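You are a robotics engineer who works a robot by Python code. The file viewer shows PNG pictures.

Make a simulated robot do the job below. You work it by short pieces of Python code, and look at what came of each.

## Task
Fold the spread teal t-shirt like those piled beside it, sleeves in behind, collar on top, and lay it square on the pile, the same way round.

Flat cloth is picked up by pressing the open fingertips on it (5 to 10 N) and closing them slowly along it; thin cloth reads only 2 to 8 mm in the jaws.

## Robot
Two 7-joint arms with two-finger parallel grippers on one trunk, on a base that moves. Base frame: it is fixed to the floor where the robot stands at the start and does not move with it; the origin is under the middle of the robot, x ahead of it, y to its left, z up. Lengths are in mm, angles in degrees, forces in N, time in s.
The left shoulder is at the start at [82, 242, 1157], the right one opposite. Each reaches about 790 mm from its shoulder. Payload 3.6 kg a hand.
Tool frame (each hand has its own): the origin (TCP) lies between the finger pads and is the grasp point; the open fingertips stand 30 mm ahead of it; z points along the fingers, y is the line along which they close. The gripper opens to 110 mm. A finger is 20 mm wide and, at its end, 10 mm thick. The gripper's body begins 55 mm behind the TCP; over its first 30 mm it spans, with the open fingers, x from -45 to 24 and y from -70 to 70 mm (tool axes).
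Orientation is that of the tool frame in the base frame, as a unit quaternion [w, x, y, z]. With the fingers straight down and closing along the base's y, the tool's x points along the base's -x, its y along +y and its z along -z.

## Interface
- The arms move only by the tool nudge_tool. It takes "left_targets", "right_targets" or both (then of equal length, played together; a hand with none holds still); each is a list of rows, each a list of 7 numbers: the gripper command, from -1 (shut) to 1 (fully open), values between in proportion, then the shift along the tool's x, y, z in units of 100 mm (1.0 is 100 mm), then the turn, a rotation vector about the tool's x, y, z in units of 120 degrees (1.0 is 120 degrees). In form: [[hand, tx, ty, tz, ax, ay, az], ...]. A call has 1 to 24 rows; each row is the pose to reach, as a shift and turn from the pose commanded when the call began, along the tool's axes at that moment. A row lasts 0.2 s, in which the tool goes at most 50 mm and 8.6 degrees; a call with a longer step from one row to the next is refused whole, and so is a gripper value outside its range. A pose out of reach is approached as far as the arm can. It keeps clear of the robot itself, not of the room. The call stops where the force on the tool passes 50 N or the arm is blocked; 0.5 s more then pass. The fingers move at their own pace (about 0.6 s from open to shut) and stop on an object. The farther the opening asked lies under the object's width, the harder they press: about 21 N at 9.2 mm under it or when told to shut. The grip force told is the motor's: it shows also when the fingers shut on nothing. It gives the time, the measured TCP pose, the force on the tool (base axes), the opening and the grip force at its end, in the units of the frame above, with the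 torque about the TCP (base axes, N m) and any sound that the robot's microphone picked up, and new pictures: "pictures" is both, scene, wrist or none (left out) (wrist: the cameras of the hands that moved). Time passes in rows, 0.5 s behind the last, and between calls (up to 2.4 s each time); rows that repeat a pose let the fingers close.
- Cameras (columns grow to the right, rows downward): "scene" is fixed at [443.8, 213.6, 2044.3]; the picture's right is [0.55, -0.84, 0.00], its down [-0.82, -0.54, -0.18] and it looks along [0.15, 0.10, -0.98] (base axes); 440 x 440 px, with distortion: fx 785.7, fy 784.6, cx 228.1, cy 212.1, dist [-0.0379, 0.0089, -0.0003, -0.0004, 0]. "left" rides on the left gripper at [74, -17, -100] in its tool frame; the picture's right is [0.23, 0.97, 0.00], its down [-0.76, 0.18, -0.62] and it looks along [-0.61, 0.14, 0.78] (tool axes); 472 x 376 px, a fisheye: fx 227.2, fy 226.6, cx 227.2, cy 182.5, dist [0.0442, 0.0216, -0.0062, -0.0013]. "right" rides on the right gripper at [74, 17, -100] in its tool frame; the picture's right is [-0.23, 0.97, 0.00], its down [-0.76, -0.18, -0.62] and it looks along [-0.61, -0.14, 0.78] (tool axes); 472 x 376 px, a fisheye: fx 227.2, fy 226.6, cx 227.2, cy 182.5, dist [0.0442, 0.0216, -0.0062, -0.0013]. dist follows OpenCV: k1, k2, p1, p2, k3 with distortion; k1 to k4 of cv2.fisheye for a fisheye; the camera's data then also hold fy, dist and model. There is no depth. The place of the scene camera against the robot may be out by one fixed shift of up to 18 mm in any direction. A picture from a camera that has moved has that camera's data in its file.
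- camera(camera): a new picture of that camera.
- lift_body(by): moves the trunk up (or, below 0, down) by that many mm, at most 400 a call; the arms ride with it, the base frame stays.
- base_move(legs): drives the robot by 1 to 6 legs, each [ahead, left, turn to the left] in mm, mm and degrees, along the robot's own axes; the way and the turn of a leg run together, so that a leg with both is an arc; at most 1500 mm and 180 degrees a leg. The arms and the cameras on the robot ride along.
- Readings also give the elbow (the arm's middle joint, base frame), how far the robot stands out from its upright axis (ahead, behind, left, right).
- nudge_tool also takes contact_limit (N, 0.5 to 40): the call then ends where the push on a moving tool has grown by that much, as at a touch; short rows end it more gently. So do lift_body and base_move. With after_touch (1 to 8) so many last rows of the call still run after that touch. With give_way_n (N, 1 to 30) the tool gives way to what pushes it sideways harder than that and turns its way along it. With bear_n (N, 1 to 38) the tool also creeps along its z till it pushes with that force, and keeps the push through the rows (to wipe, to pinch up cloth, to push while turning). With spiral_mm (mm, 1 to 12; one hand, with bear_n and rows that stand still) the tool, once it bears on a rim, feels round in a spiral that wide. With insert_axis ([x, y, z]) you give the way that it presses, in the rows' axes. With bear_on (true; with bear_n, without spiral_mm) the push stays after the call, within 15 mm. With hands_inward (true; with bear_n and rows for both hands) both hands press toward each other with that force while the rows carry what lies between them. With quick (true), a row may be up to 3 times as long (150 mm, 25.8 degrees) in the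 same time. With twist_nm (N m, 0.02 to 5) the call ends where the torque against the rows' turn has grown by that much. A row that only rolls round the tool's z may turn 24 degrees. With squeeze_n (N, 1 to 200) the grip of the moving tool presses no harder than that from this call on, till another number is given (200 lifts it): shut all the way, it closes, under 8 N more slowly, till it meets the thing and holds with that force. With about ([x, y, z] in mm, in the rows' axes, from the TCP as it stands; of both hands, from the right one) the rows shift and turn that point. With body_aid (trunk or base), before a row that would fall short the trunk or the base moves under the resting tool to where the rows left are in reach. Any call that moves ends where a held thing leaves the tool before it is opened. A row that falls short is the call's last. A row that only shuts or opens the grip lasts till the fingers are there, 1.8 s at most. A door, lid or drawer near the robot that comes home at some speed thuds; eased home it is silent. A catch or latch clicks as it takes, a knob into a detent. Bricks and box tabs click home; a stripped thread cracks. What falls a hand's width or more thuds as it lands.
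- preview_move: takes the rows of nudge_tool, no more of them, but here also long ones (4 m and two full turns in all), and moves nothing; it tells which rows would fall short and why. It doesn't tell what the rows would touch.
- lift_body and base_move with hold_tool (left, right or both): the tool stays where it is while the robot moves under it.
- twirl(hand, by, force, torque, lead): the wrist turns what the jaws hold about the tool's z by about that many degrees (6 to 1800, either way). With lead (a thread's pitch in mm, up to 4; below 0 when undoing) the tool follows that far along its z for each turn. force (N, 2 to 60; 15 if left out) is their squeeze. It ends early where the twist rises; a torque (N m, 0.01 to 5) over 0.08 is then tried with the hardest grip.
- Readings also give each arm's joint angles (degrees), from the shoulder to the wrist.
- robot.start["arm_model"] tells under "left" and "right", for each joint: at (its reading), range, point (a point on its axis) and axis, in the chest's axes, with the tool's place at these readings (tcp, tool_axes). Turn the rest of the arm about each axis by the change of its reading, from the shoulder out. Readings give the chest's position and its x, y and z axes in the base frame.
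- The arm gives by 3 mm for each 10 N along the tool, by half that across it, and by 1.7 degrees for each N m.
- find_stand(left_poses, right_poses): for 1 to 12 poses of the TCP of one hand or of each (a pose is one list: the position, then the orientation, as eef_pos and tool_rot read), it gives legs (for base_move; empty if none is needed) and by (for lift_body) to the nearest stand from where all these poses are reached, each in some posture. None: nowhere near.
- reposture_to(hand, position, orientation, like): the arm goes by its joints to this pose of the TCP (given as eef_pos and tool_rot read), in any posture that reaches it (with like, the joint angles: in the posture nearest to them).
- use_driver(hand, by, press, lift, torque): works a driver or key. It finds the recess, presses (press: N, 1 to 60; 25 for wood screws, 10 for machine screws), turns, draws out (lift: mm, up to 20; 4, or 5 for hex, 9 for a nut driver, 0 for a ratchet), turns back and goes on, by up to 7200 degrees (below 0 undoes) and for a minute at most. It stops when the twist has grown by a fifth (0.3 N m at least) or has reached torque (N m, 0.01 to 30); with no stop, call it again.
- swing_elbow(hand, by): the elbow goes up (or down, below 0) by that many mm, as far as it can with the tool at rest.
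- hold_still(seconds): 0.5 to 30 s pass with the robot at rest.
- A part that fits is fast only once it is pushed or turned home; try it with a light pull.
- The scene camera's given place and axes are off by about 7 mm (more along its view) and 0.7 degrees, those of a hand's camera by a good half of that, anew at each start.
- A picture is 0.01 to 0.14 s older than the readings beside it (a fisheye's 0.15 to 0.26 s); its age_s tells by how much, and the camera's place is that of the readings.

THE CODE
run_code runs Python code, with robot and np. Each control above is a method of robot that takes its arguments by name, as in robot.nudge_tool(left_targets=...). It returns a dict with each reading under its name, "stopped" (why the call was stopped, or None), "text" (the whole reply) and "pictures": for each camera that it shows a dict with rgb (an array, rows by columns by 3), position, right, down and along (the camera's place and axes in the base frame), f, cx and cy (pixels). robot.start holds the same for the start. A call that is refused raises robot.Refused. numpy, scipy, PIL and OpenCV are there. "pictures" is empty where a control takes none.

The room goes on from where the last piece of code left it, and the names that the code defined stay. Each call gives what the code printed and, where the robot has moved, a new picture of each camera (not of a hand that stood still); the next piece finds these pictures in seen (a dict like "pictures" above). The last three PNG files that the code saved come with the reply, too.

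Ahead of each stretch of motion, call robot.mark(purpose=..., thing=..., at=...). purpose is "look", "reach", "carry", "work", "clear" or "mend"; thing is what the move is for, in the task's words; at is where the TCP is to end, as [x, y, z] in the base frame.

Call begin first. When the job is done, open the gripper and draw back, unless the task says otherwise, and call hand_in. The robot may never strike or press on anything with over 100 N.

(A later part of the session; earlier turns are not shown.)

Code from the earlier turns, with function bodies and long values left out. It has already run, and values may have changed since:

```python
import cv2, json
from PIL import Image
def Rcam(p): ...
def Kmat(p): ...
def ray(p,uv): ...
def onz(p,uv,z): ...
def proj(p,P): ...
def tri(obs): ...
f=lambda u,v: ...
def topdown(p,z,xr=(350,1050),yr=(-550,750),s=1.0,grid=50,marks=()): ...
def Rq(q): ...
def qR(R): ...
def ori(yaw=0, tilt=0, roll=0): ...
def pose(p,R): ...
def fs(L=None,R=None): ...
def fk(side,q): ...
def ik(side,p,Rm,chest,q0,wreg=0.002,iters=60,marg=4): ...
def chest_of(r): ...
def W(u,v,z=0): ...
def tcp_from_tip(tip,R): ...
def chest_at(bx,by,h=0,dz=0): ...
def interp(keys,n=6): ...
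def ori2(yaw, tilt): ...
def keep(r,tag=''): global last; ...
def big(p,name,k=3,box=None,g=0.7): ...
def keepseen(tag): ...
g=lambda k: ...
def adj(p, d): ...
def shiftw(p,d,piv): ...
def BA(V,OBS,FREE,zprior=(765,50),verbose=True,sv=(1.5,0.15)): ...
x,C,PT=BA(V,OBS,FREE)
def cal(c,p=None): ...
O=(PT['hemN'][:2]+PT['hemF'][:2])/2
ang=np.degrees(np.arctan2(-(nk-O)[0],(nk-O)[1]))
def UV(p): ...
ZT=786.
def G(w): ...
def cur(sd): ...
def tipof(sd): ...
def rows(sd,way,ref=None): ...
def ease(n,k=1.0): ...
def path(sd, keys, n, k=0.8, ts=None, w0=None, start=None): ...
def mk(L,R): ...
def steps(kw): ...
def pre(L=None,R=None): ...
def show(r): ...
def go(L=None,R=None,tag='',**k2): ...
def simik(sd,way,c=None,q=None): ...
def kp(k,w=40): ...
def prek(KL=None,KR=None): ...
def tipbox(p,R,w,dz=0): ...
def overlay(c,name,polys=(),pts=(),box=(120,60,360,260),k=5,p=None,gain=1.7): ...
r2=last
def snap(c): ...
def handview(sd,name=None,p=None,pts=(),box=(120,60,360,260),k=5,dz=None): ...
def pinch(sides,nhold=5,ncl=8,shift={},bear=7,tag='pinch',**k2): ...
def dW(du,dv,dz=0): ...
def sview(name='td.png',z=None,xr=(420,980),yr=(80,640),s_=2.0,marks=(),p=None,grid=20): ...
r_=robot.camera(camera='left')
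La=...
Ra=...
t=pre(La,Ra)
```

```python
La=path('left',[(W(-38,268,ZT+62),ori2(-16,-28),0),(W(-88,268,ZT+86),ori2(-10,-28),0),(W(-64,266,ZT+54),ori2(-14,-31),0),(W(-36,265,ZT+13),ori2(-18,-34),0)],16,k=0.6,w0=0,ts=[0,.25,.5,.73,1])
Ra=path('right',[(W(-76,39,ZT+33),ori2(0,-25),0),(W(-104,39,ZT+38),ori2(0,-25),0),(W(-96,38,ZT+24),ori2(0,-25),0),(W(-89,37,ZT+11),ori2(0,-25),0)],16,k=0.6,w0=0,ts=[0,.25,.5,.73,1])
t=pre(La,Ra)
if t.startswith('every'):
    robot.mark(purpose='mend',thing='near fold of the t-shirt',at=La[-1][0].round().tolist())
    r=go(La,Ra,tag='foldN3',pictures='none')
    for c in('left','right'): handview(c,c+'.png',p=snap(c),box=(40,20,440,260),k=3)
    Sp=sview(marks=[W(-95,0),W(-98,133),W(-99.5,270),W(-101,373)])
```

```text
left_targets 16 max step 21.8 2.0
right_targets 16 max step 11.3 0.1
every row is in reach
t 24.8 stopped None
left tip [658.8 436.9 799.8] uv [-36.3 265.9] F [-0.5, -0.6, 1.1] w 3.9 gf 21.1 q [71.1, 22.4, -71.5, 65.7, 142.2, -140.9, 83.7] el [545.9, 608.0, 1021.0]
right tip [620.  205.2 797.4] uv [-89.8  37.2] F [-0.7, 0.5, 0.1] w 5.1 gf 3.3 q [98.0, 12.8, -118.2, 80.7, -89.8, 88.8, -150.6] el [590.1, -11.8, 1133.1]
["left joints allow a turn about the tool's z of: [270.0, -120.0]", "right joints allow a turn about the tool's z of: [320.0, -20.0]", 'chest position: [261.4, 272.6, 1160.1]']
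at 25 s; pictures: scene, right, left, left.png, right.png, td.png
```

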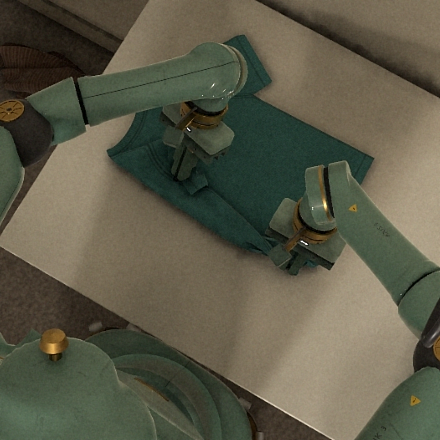

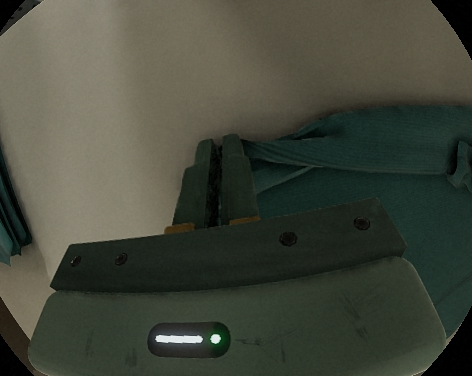

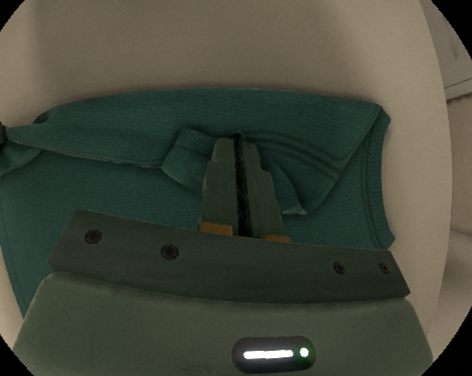

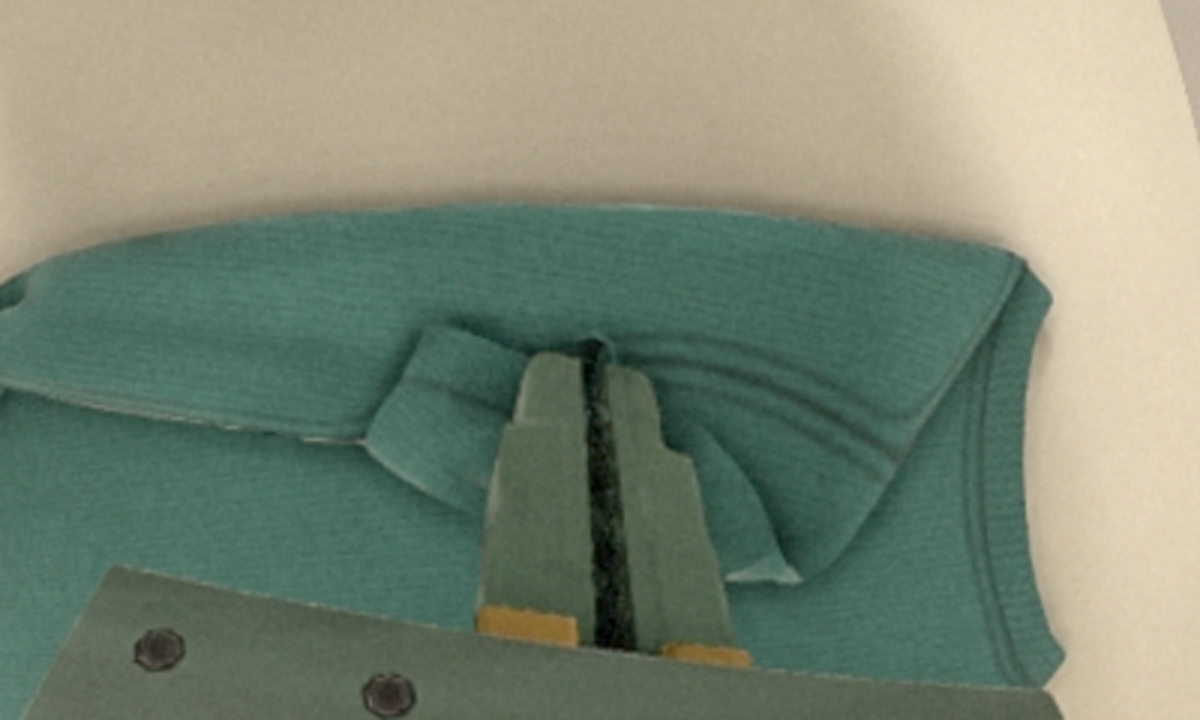

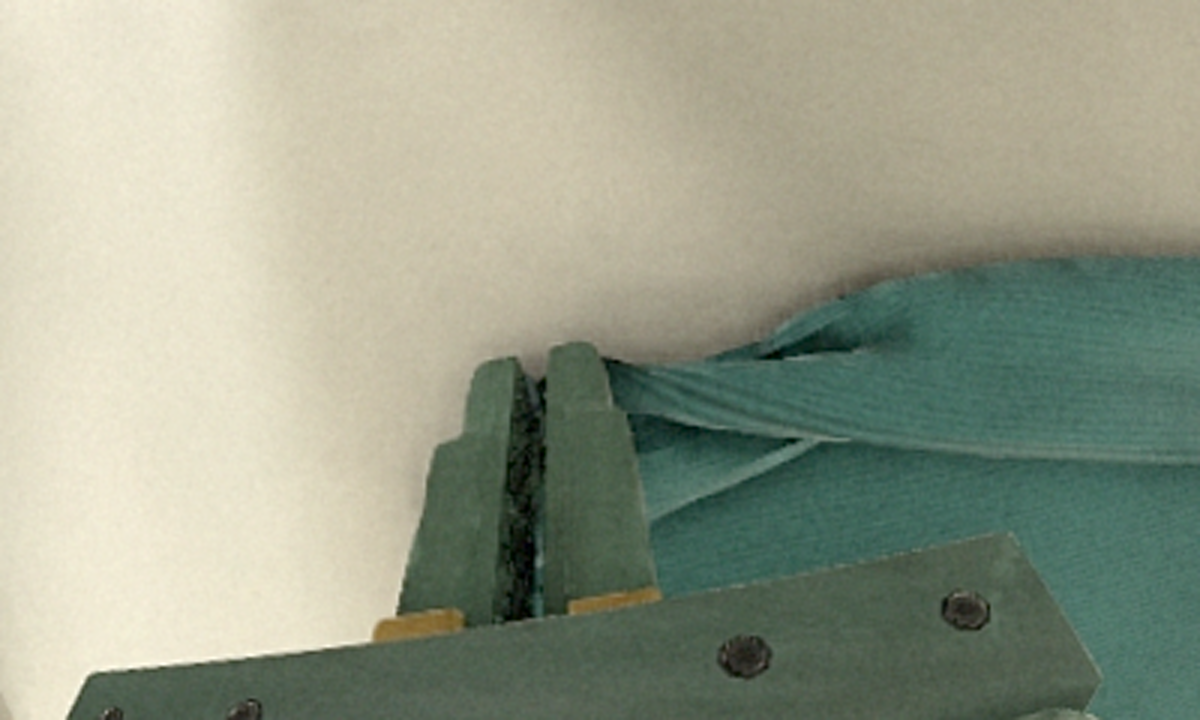

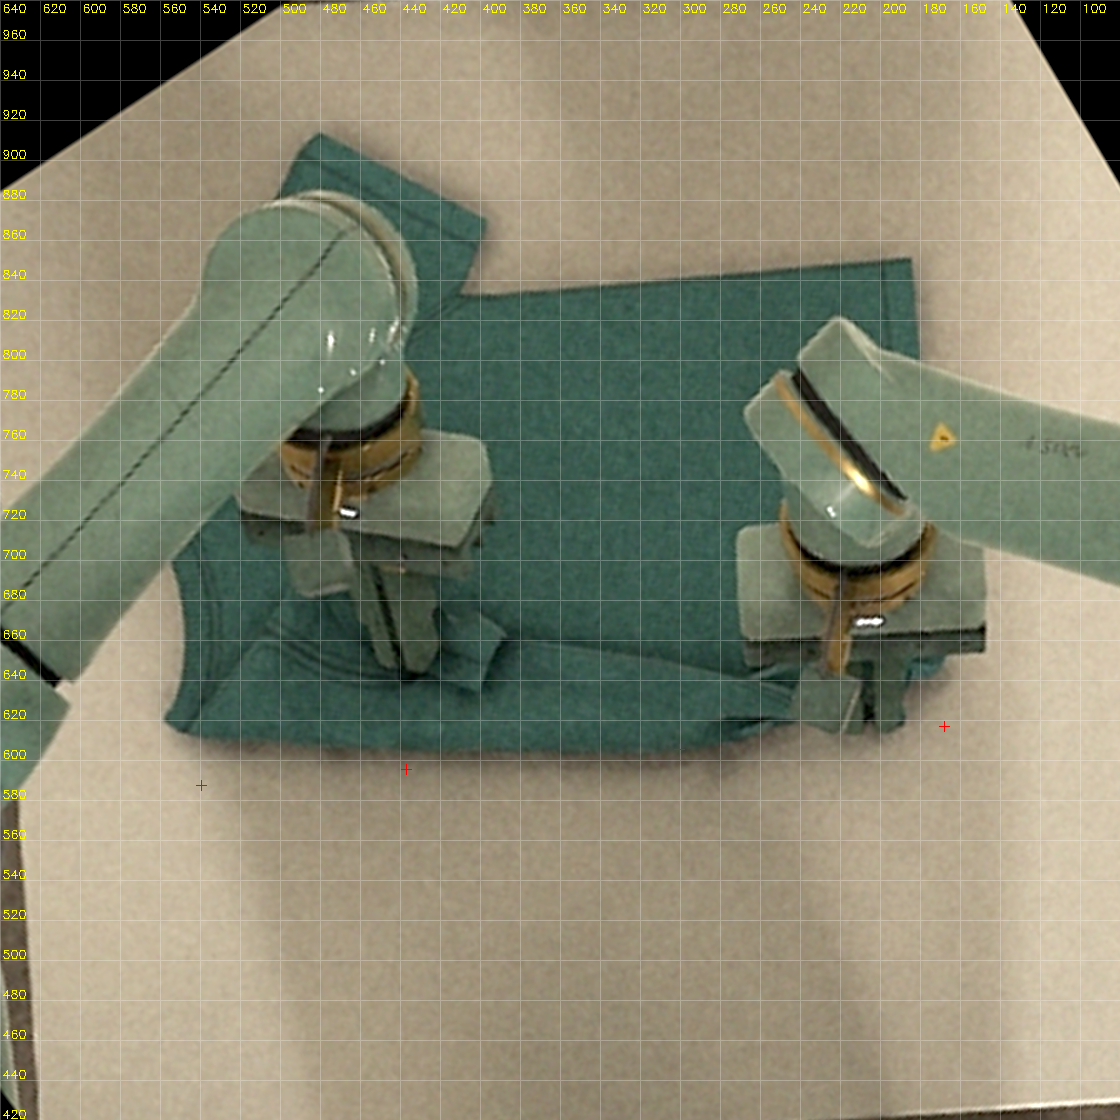

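```python
La=path('left',[(W(-75,270,ZT+70),ori2(-5,-28),0),(W(-135,272,ZT+78),ori2(12,-18),0),(W(-198,272,ZT+22),ori2(28,-6),0)],13,k=0.7,w0=0)
Ra=path('right',[(W(-108,39,ZT+28),ori2(0,-18),0),(W(-130,40,ZT+22),ori2(0,-10),0),(W(-148,40,ZT+0),ori2(0,0),0)],13,k=0.7,w0=0)
st=Ra[-1][:2]
Ra+=path('right',[(W(-148,32,ZT+0),ori2(0,0),42)],3,k=0,w0=5,start=st); st=Ra[-1][:2]
Ra+=path('right',[(W(-147,30,ZT+22),ori2(-35,0),38),(W(-140,22,ZT+30),ori2(-90,0),26)],8,k=0.3,w0=42,start=st)
La+=La[-1:]*11
t=pre(La,Ra)
if t.startswith('every'):
    robot.mark(purpose='mend',thing='near fold of the t-shirt',at=Ra[-1][0].round().tolist())
    r=go(La,Ra,tag='unfoldN',pictures='none')
    for c in('left','right'): handview(c,c+'.png',p=snap(c),box=(40,20,440,260),k=3)
    Sp=sview(marks=[W(-95,0),W(-98,133),W(-99.5,270),W(-101,373)])
```

```text
left_targets 24 max step 21.5 6.2
right_targets 24 max step 9.3 13.2
every row is in reach
Traceback (most recent call last):
  File "code25", line 11, in <module>
    r=go(La,Ra,tag='unfoldN',pictures='none')
  File "code14", line 43, in go
    r=keep(robot.nudge_tool(**mk(L,R),**k2),tag); show(r); return r
           ~~~~~~~~~~~~~~~~^^^^^^^^^^^^^^^^
Refused: row 17 steps farther than a row can; nothing moved
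at 25 s; pictures: scene
```

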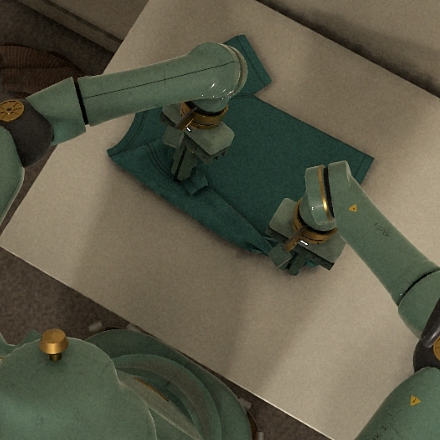

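```python
La,Ra=La[:16],Ra[:16]
robot.mark(purpose='mend',thing='near fold of the t-shirt',at=Ra[-1][0].round().tolist())
r=go(La,Ra,tag='unfoldN',pictures='none')
for c in('left','right'): handview(c,c+'.png',p=snap(c),box=(40,20,440,260),k=3)
Sp=sview(marks=[W(-95,0),W(-98,133),W(-99.5,270),W(-101,373)])
```

```text
t 28.4 stopped None
left tip [496.9 432.6 807.8] uv [-198.1  272. ] F [0.1, -0.2, -0.1] w 3.9 gf 21.1 q [64.6, 46.5, -82.8, 135.2, 103.4, -114.1, 155.5] el [473.9, 720.9, 1024.1]
right tip [562.5 196.6 785.7] uv [-147.8   32.3] F [0.0, 0.0, -0.1] w 41.7 gf 0.1 q [103.1, 19.6, -124.1, 118.1, -123.4, 69.8, -101.6] el [582.9, -51.0, 1157.0]
["left joints allow a turn about the tool's z of: [350.0, -20.0]", "right joints allow a turn about the tool's z of: [310.0, -80.0]", 'chest position: [261.3, 272.6, 1160.2]']
at 28 s; pictures: scene, right, left, left.png, right.png, td.png
```

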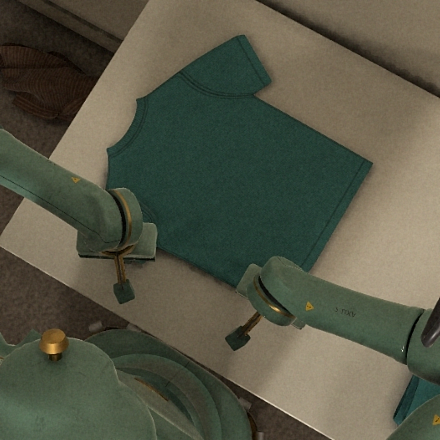

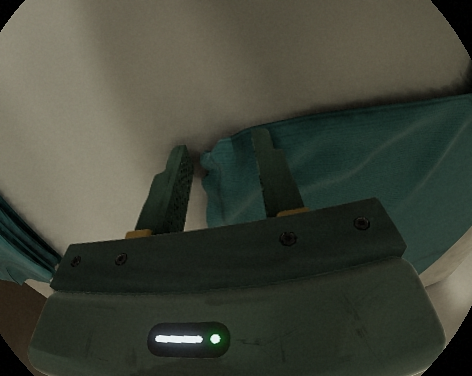

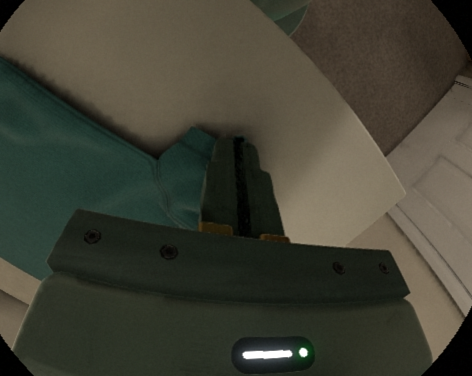

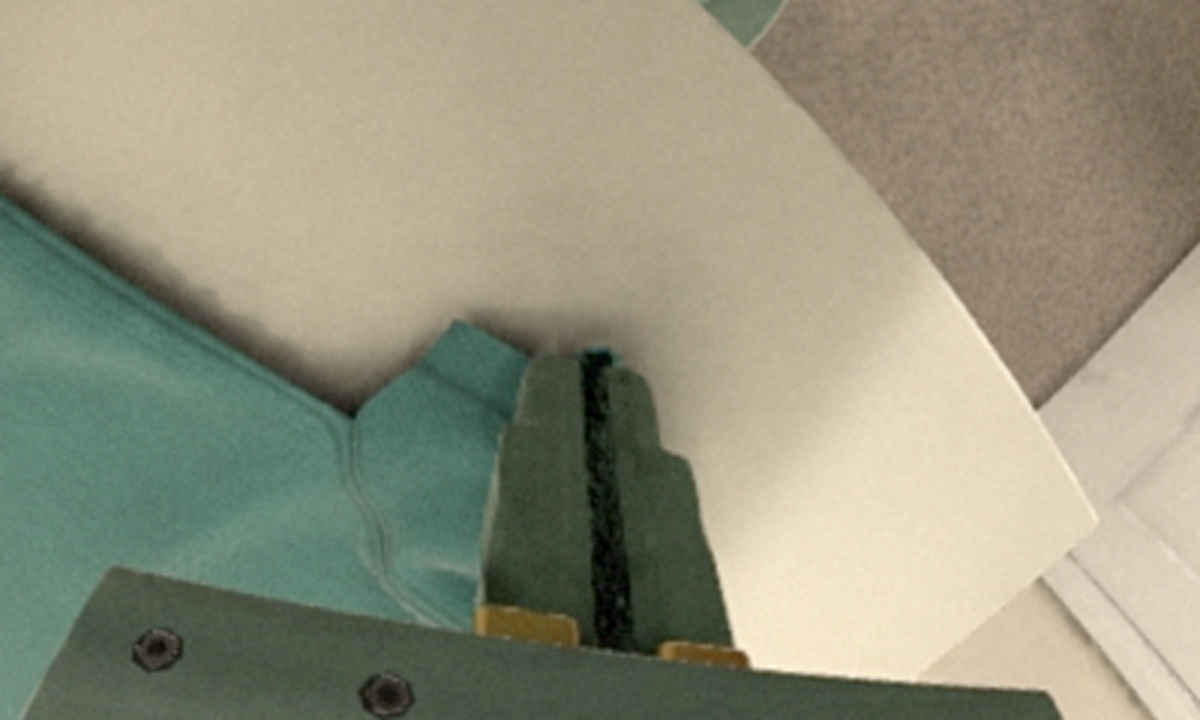

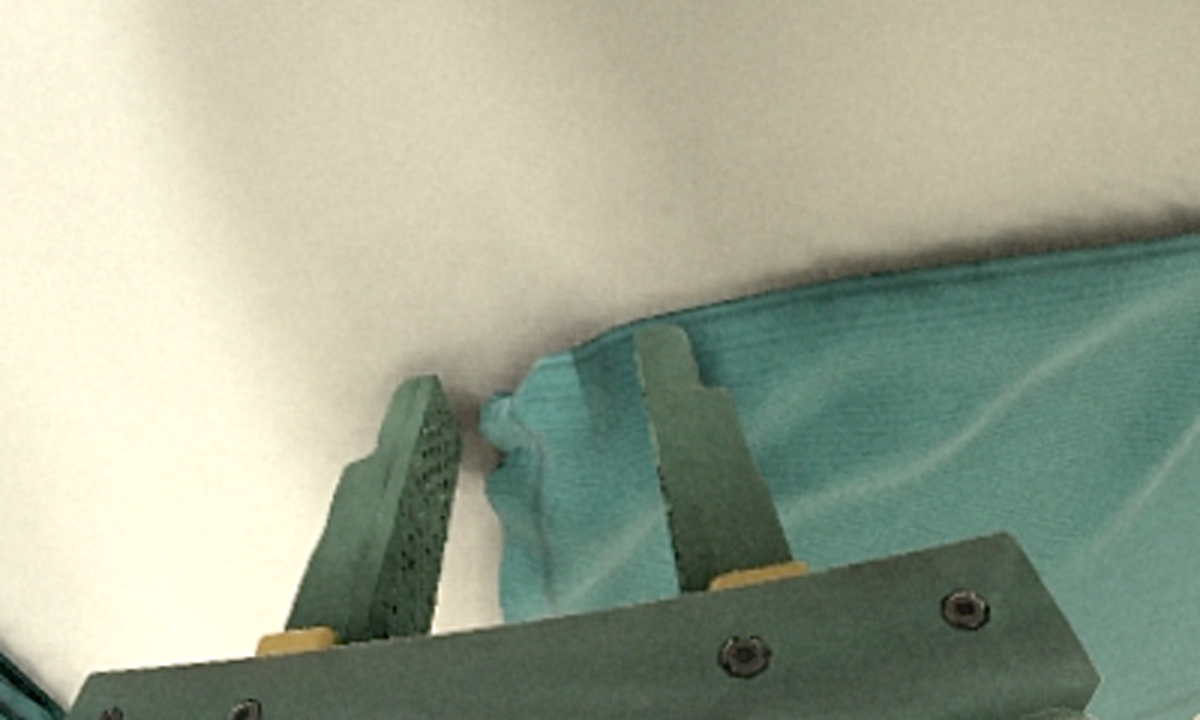

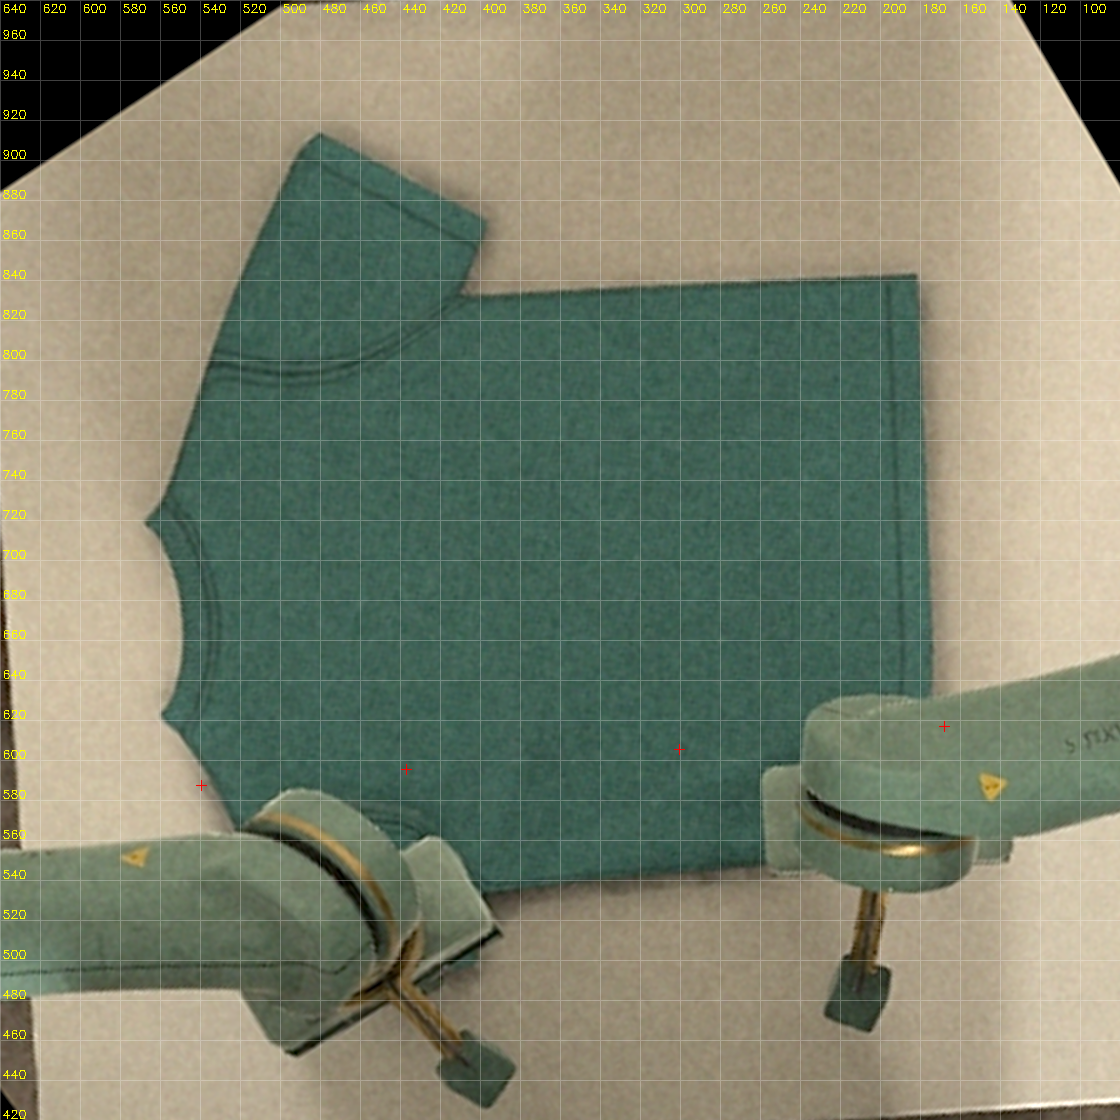

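```python
def uvview(p,z,ur,vr,k=4,grid=20,marks=(),gain=1.5):
    us=np.arange(ur[1],ur[0],-1/k); vs=np.arange(vr[1],vr[0],-1/k)
    U,Vv=np.meshgrid(us,vs,indexing='ij'); a=np.radians(ang)
    X=O[0]+U*np.cos(a)-Vv*np.sin(a); Y=O[1]+U*np.sin(a)+Vv*np.cos(a)
    uv=proj(p,np.c_[X.ravel(),Y.ravel(),np.full(X.size,z)]).astype(np.float32)
    im=cv2.remap(np.ascontiguousarray(p['rgb']),uv[:,0].reshape(X.shape),uv[:,1].reshape(X.shape),cv2.INTER_CUBIC)
    im=(255*(np.clip(im/255.*gain,0,1))**0.75).astype(np.uint8); ov=im.copy()
    gu=range(int(np.ceil(ur[0]/grid))*grid,int(ur[1])+1,grid); gv=range(int(np.ceil(vr[0]/grid))*grid,int(vr[1])+1,grid)
    for u in gu: r=int(round((ur[1]-u)*k)); cv2.line(ov,(0,r),(im.shape[1],r),(255,255,255),1)
    for v in gv: c=int(round((vr[1]-v)*k)); cv2.line(ov,(c,0),(c,im.shape[0]),(255,255,255),1)
    im=cv2.addWeighted(ov,0.2,im,0.8,0)
    for u in gu: cv2.putText(im,str(u),(2,int(round((ur[1]-u)*k))-2),0,0.4,(255,40,40),1)
    for v in gv: cv2.putText(im,str(v),(int(round((vr[1]-v)*k))+2,12),0,0.4,(255,40,40),1)
    for m in marks: cv2.drawMarker(im,(int(round((vr[1]-m[1])*k)),int(round((ur[1]-m[0])*k))),(255,255,0),cv2.MARKER_CROSS,10,1)
    return im
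# true up the hand cameras on their own fingertips (fixed in the picture)
def fingerfit():
    out={}
    for sd,obs,box,k,rr in (('left',[((10,-20.6),(419,378)),((-10,-20.6),(404,497)),((10,20.6),(745,443)),((-10,20.6),(706,556))],None,5,r2),):
        pass
Image.fromarray(uvview(cal('right'),783,(-200,-40),(-40,200),k=5,grid=10)).save('r.png')
Image.fromarray(uvview(cal('scene'),786,(-260,260),(-40,440),k=2,grid=20,gain=1.2)).save('s.png')
```

```text
at 28 s; pictures: r.png, s.png
```

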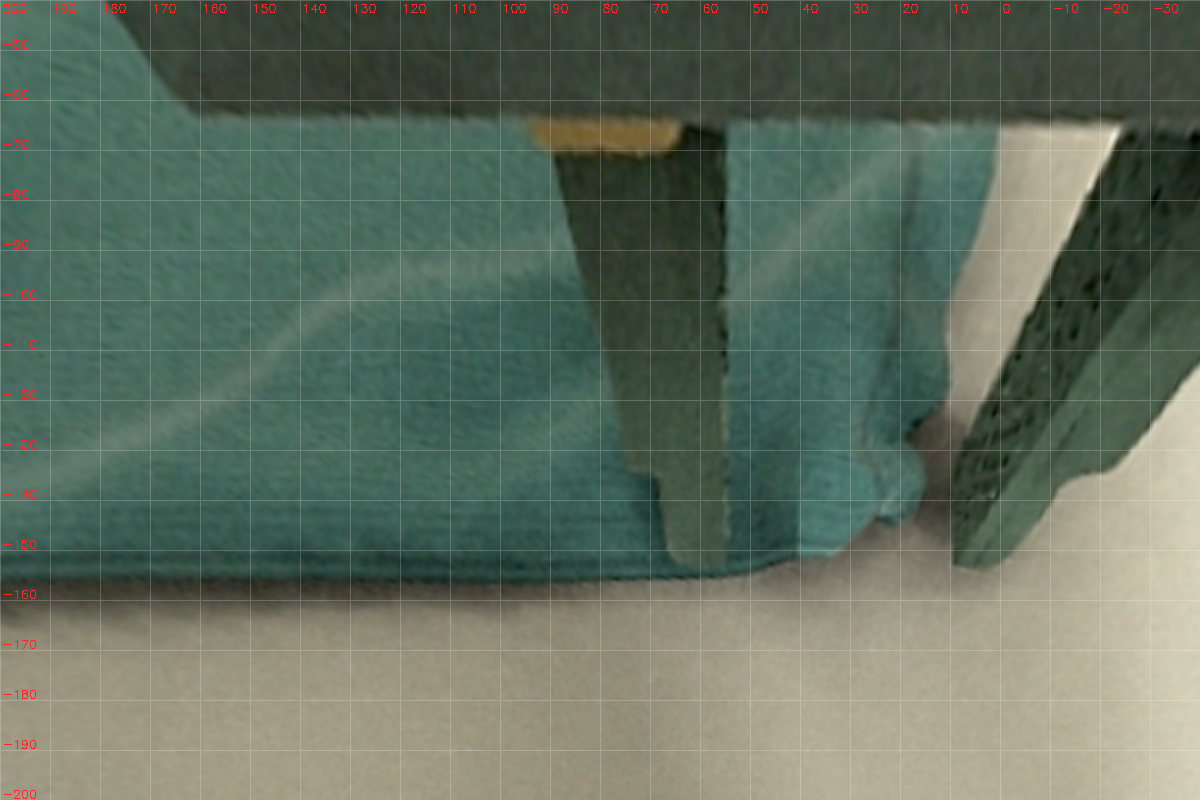

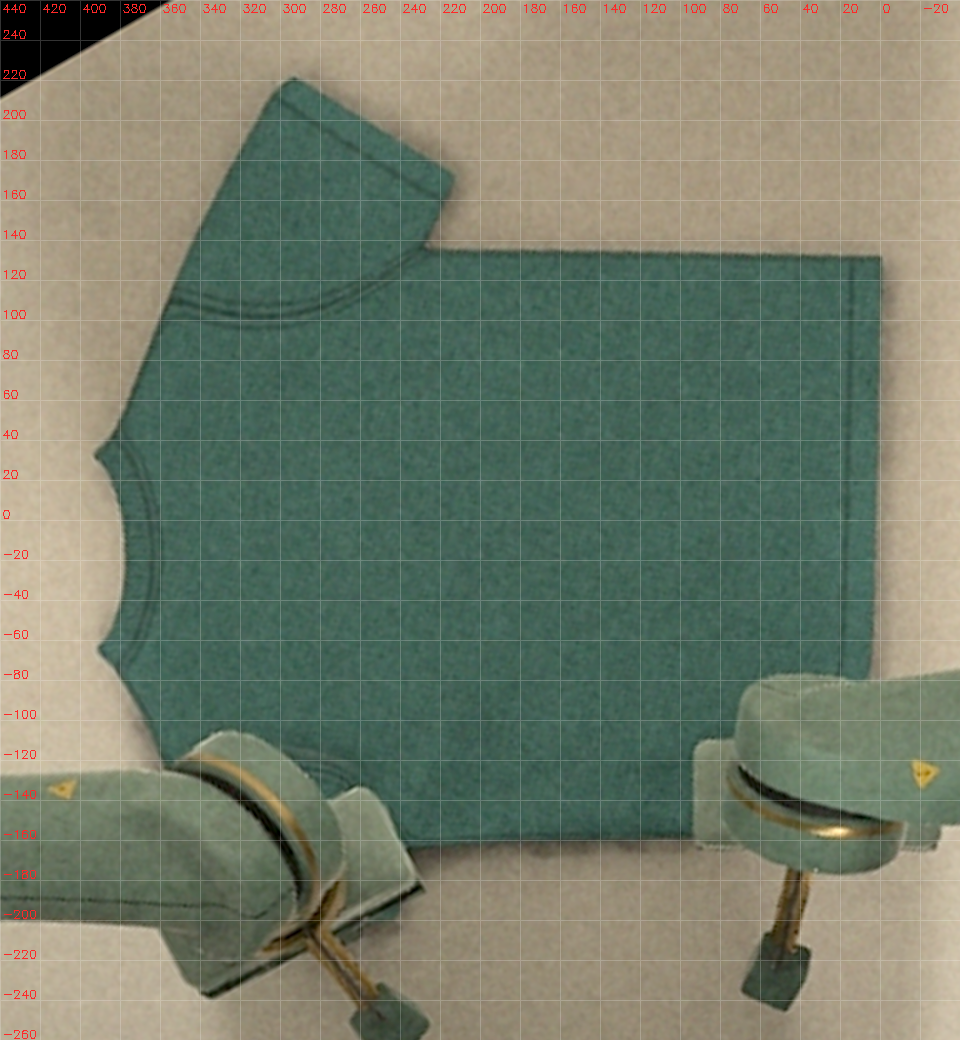

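```python
Ra=path('right',[(W(-146,33,ZT+20),ori2(-25,0),38),(W(-141,35,ZT+22),ori2(-65,0),28),(W(-138,37,ZT+8),ori2(-90,0),26)],14,k=0.4,ts=[0,.28,.72,1])
t=pre(None,Ra)
robot.mark(purpose='reach',thing='near hem corner of the t-shirt',at=Ra[-1][0].round().tolist())
r=go(None,Ra,tag='regripN',pictures='none')
p=snap('right'); handview('right','right.png',p=p,box=(100,40,360,240),k=4,dz=11)
```

```text
right_targets 14 max step 5.5 7.9
every row is in reach
t 31.7 stopped None
left tip [497.  432.6 807.9] uv [-198.  272.] F [0.0, 0.0, -0.2] w 3.9 gf 21.1 q [64.7, 46.5, -82.8, 135.2, 103.4, -114.2, 155.5] el [473.9, 720.9, 1024.1]
right tip [572.4 201.2 794.2] uv [-137.6   36.2] F [-0.1, -0.1, 0.0] w 27.7 gf 0.1 q [92.2, 24.5, -109.9, 116.6, -132.8, 86.7, -22.6] el [572.0, -72.9, 1108.1]
["right joints allow a turn about the tool's z of: [220.0, -170.0]", 'chest position: [261.3, 272.6, 1160.2]']
at 32 s; pictures: scene, right, right.png
```

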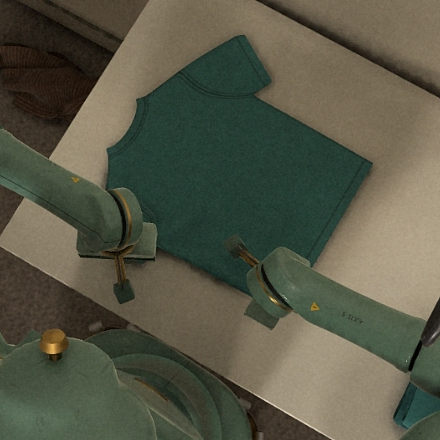

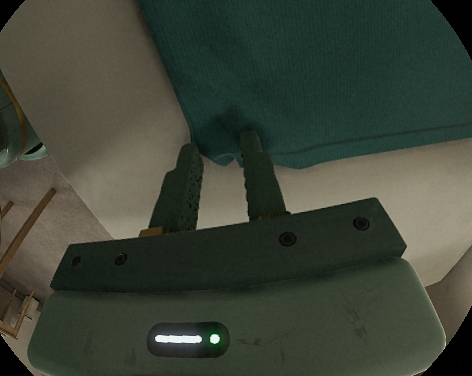

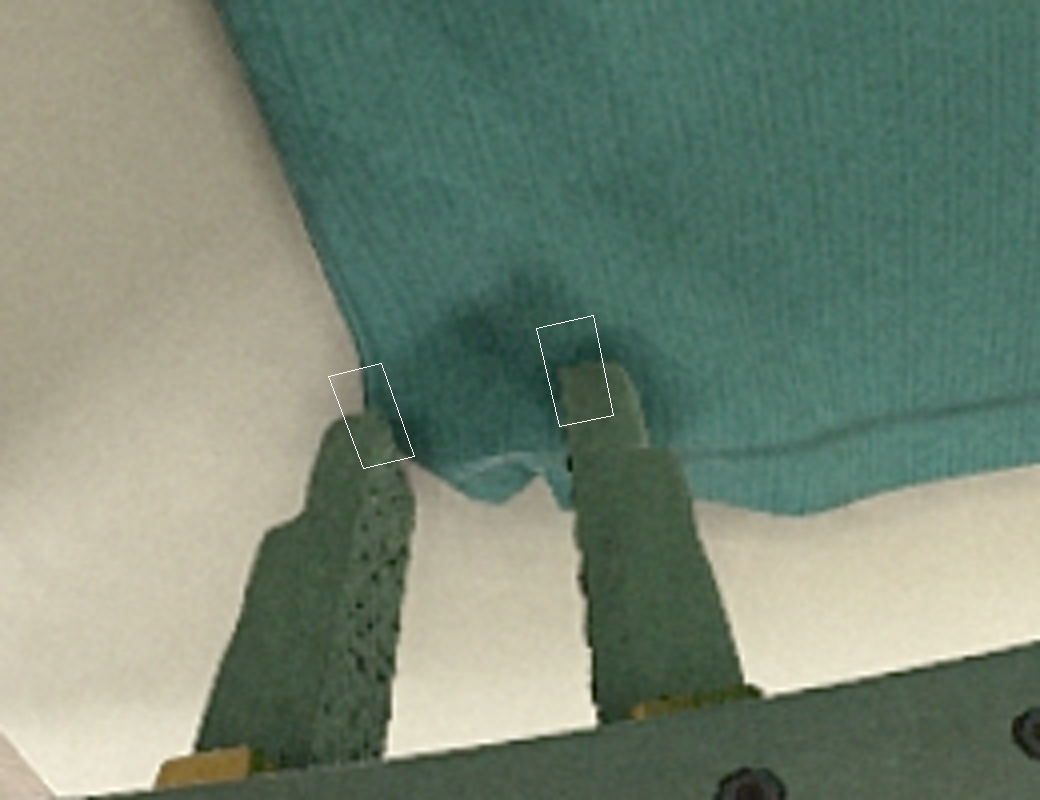

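```python
robot.mark(purpose='reach',thing='near hem corner of the t-shirt',at=W(-134,40,ZT+25).round().tolist())
Ra=path('right',[(W(-137,40,ZT+2),ori2(-90,0),27.7)],2,k=0); Ra+=Ra[-1:]*6
p_,R_,w_=Ra[-1]
Ra+=[(p_+dW(5,0)*(i+1)/6,R_,w_*(1-(i+1)/6)) for i in range(6)]+[(p_+dW(5,0),R_,0)]*3
r=go(None,Ra,tag='pinchN2',bear_n=7,pictures='none')
p=snap('right'); handview('right','right.png',p=p,box=(100,40,360,240),k=4)
Image.fromarray(uvview(cal('scene',snap('scene')),786,(-260,260),(-40,440),k=2,grid=20,gain=1.2)).save('s.png')
```

```text
t 40.2 stopped None
left tip [496.6 432.7 808. ] uv [-198.4  272.2] F [0.0, -0.1, -0.2] w 3.9 gf 20.5 q [64.7, 46.5, -82.8, 135.2, 103.4, -114.2, 155.5] el [473.9, 720.9, 1024.1]
right tip [576.6 205.9 782. ] uv [-133.1   40.7] F [-1.8, -0.2, 6.7] w 4.7 gf 3.8 q [90.8, 23.2, -110.4, 113.8, -133.0, 85.7, -23.1] el [573.0, -66.0, 1100.0]
["right joints allow a turn about the tool's z of: [220.0, -170.0]", 'chest position: [260.9, 272.7, 1160.2]']
at 40 s; pictures: scene, right, right.png, s.png
```

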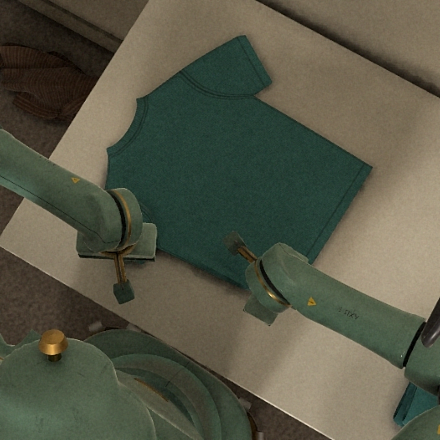

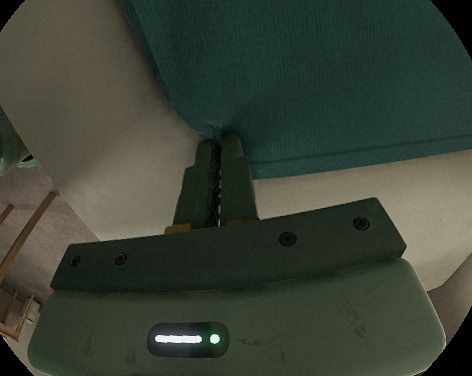

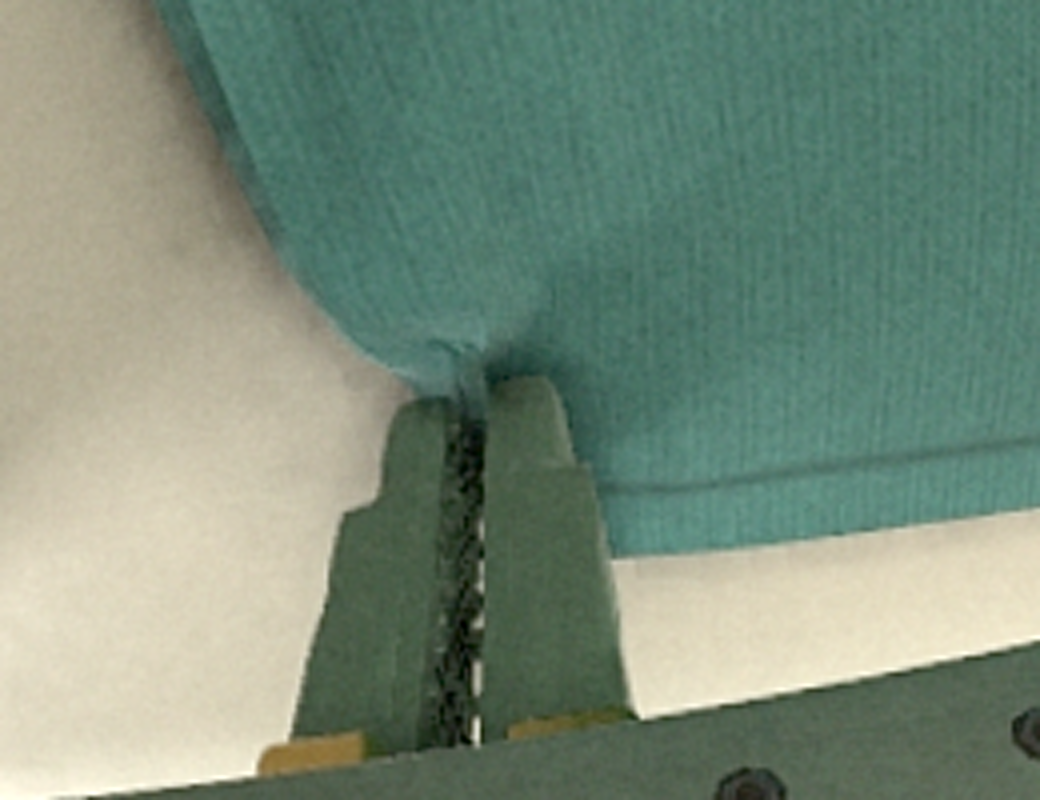

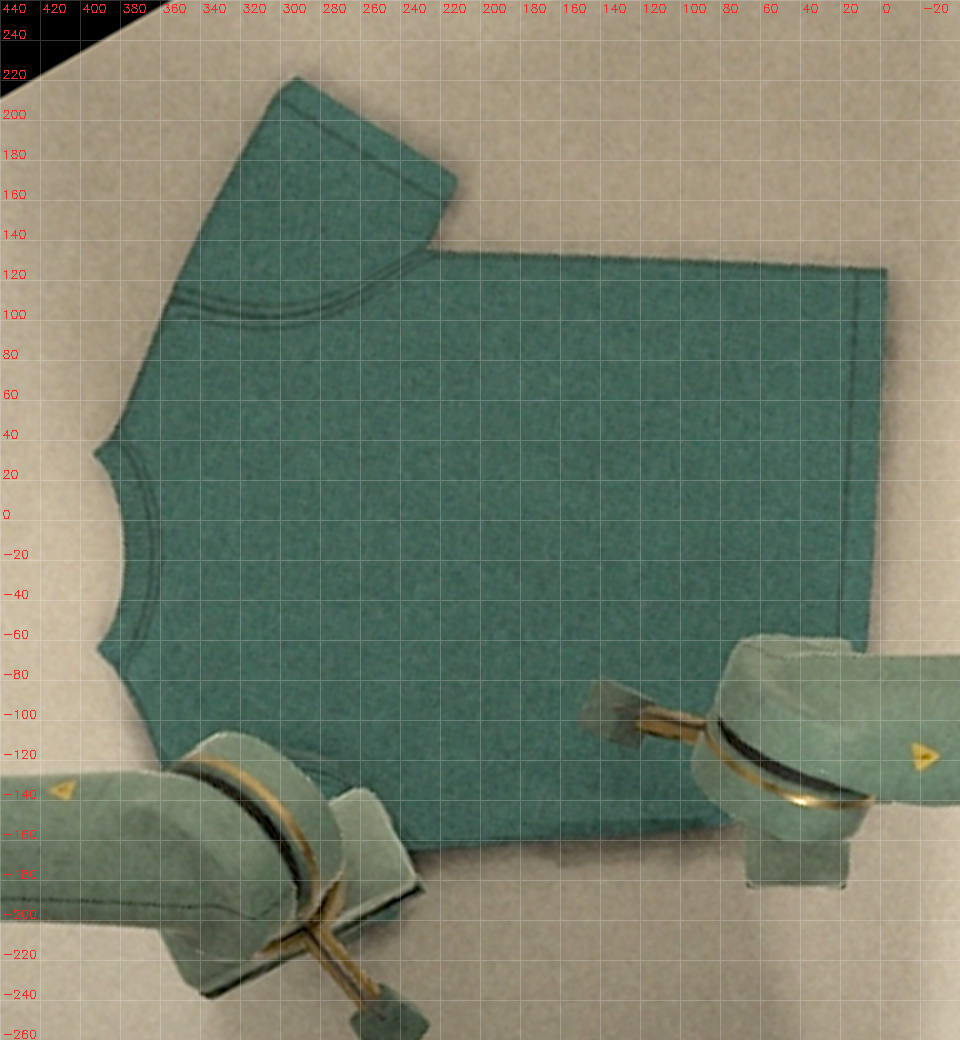

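```python
def foldN(te):
    La=path('left',[(W(-160,273,ZT+66),ori2(18,-14),0),(W(-108,274,ZT+86),ori2(4,-26),0),(W(-62,275,ZT+60),ori2(-10,te+5),0),(W(-36,275,ZT+16),ori2(-18,te),0)],15,k=0.6,w0=0)
    Ra=path('right',[(W(-126,40,ZT+12),ori2(-90,-3),0),(W(-110,39,ZT+20),ori2(-90,-8),0),(W(-95,38,ZT+17),ori2(-90,-12),0),(W(-86,38,ZT+8),ori2(-90,-12),0)],15,k=0.6,w0=0)
    return La,Ra
for te in(-48,-42,-36):
    La,Ra=foldN(te); t=pre(La,Ra)
    if t.startswith('every'): break
print(te)
if t.startswith('every'):
    robot.mark(purpose='work',thing='fold the near side and sleeve of the t-shirt in',at=La[-1][0].round().tolist())
    r=go(La,Ra,tag='foldN4',pictures='none')
    for c in('left','right'): handview(c,c+'.png',p=snap(c),box=(40,20,440,260),k=3)
    Image.fromarray(uvview(cal('scene',snap('scene')),788,(-200,240),(-40,440),k=2.4,grid=20,gain=1.2)).save('s.png')
```

```text
left_targets 15 max step 19.9 6.0
right_targets 15 max step 6.3 1.5
every row is in reach
-48
t 43.8 stopped None
left tip [658.9 446.7 801.6] uv [-35.6 275.7] F [-0.3, -0.2, 1.0] w 3.5 gf 20.7 q [76.7, 13.8, -83.2, 41.2, 163.9, -153.2, 80.8] el [565.9, 561.0, 1037.8]
right tip [624.9 206.1 790.8] uv [-84.8  37.7] F [-0.4, 0.2, -0.1] w 2.3 gf 20.9 q [91.7, 19.7, -107.0, 93.5, -113.7, 89.2, -46.9] el [579.9, -46.9, 1105.1]
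["left joints allow a turn about the tool's z of: [260.0, -90.0]", "right joints allow a turn about the tool's z of: [240.0, -120.0]", 'chest position: [261.4, 272.7, 1159.8]']
at 44 s; pictures: scene, right, left, left.png, right.png, s.png
```

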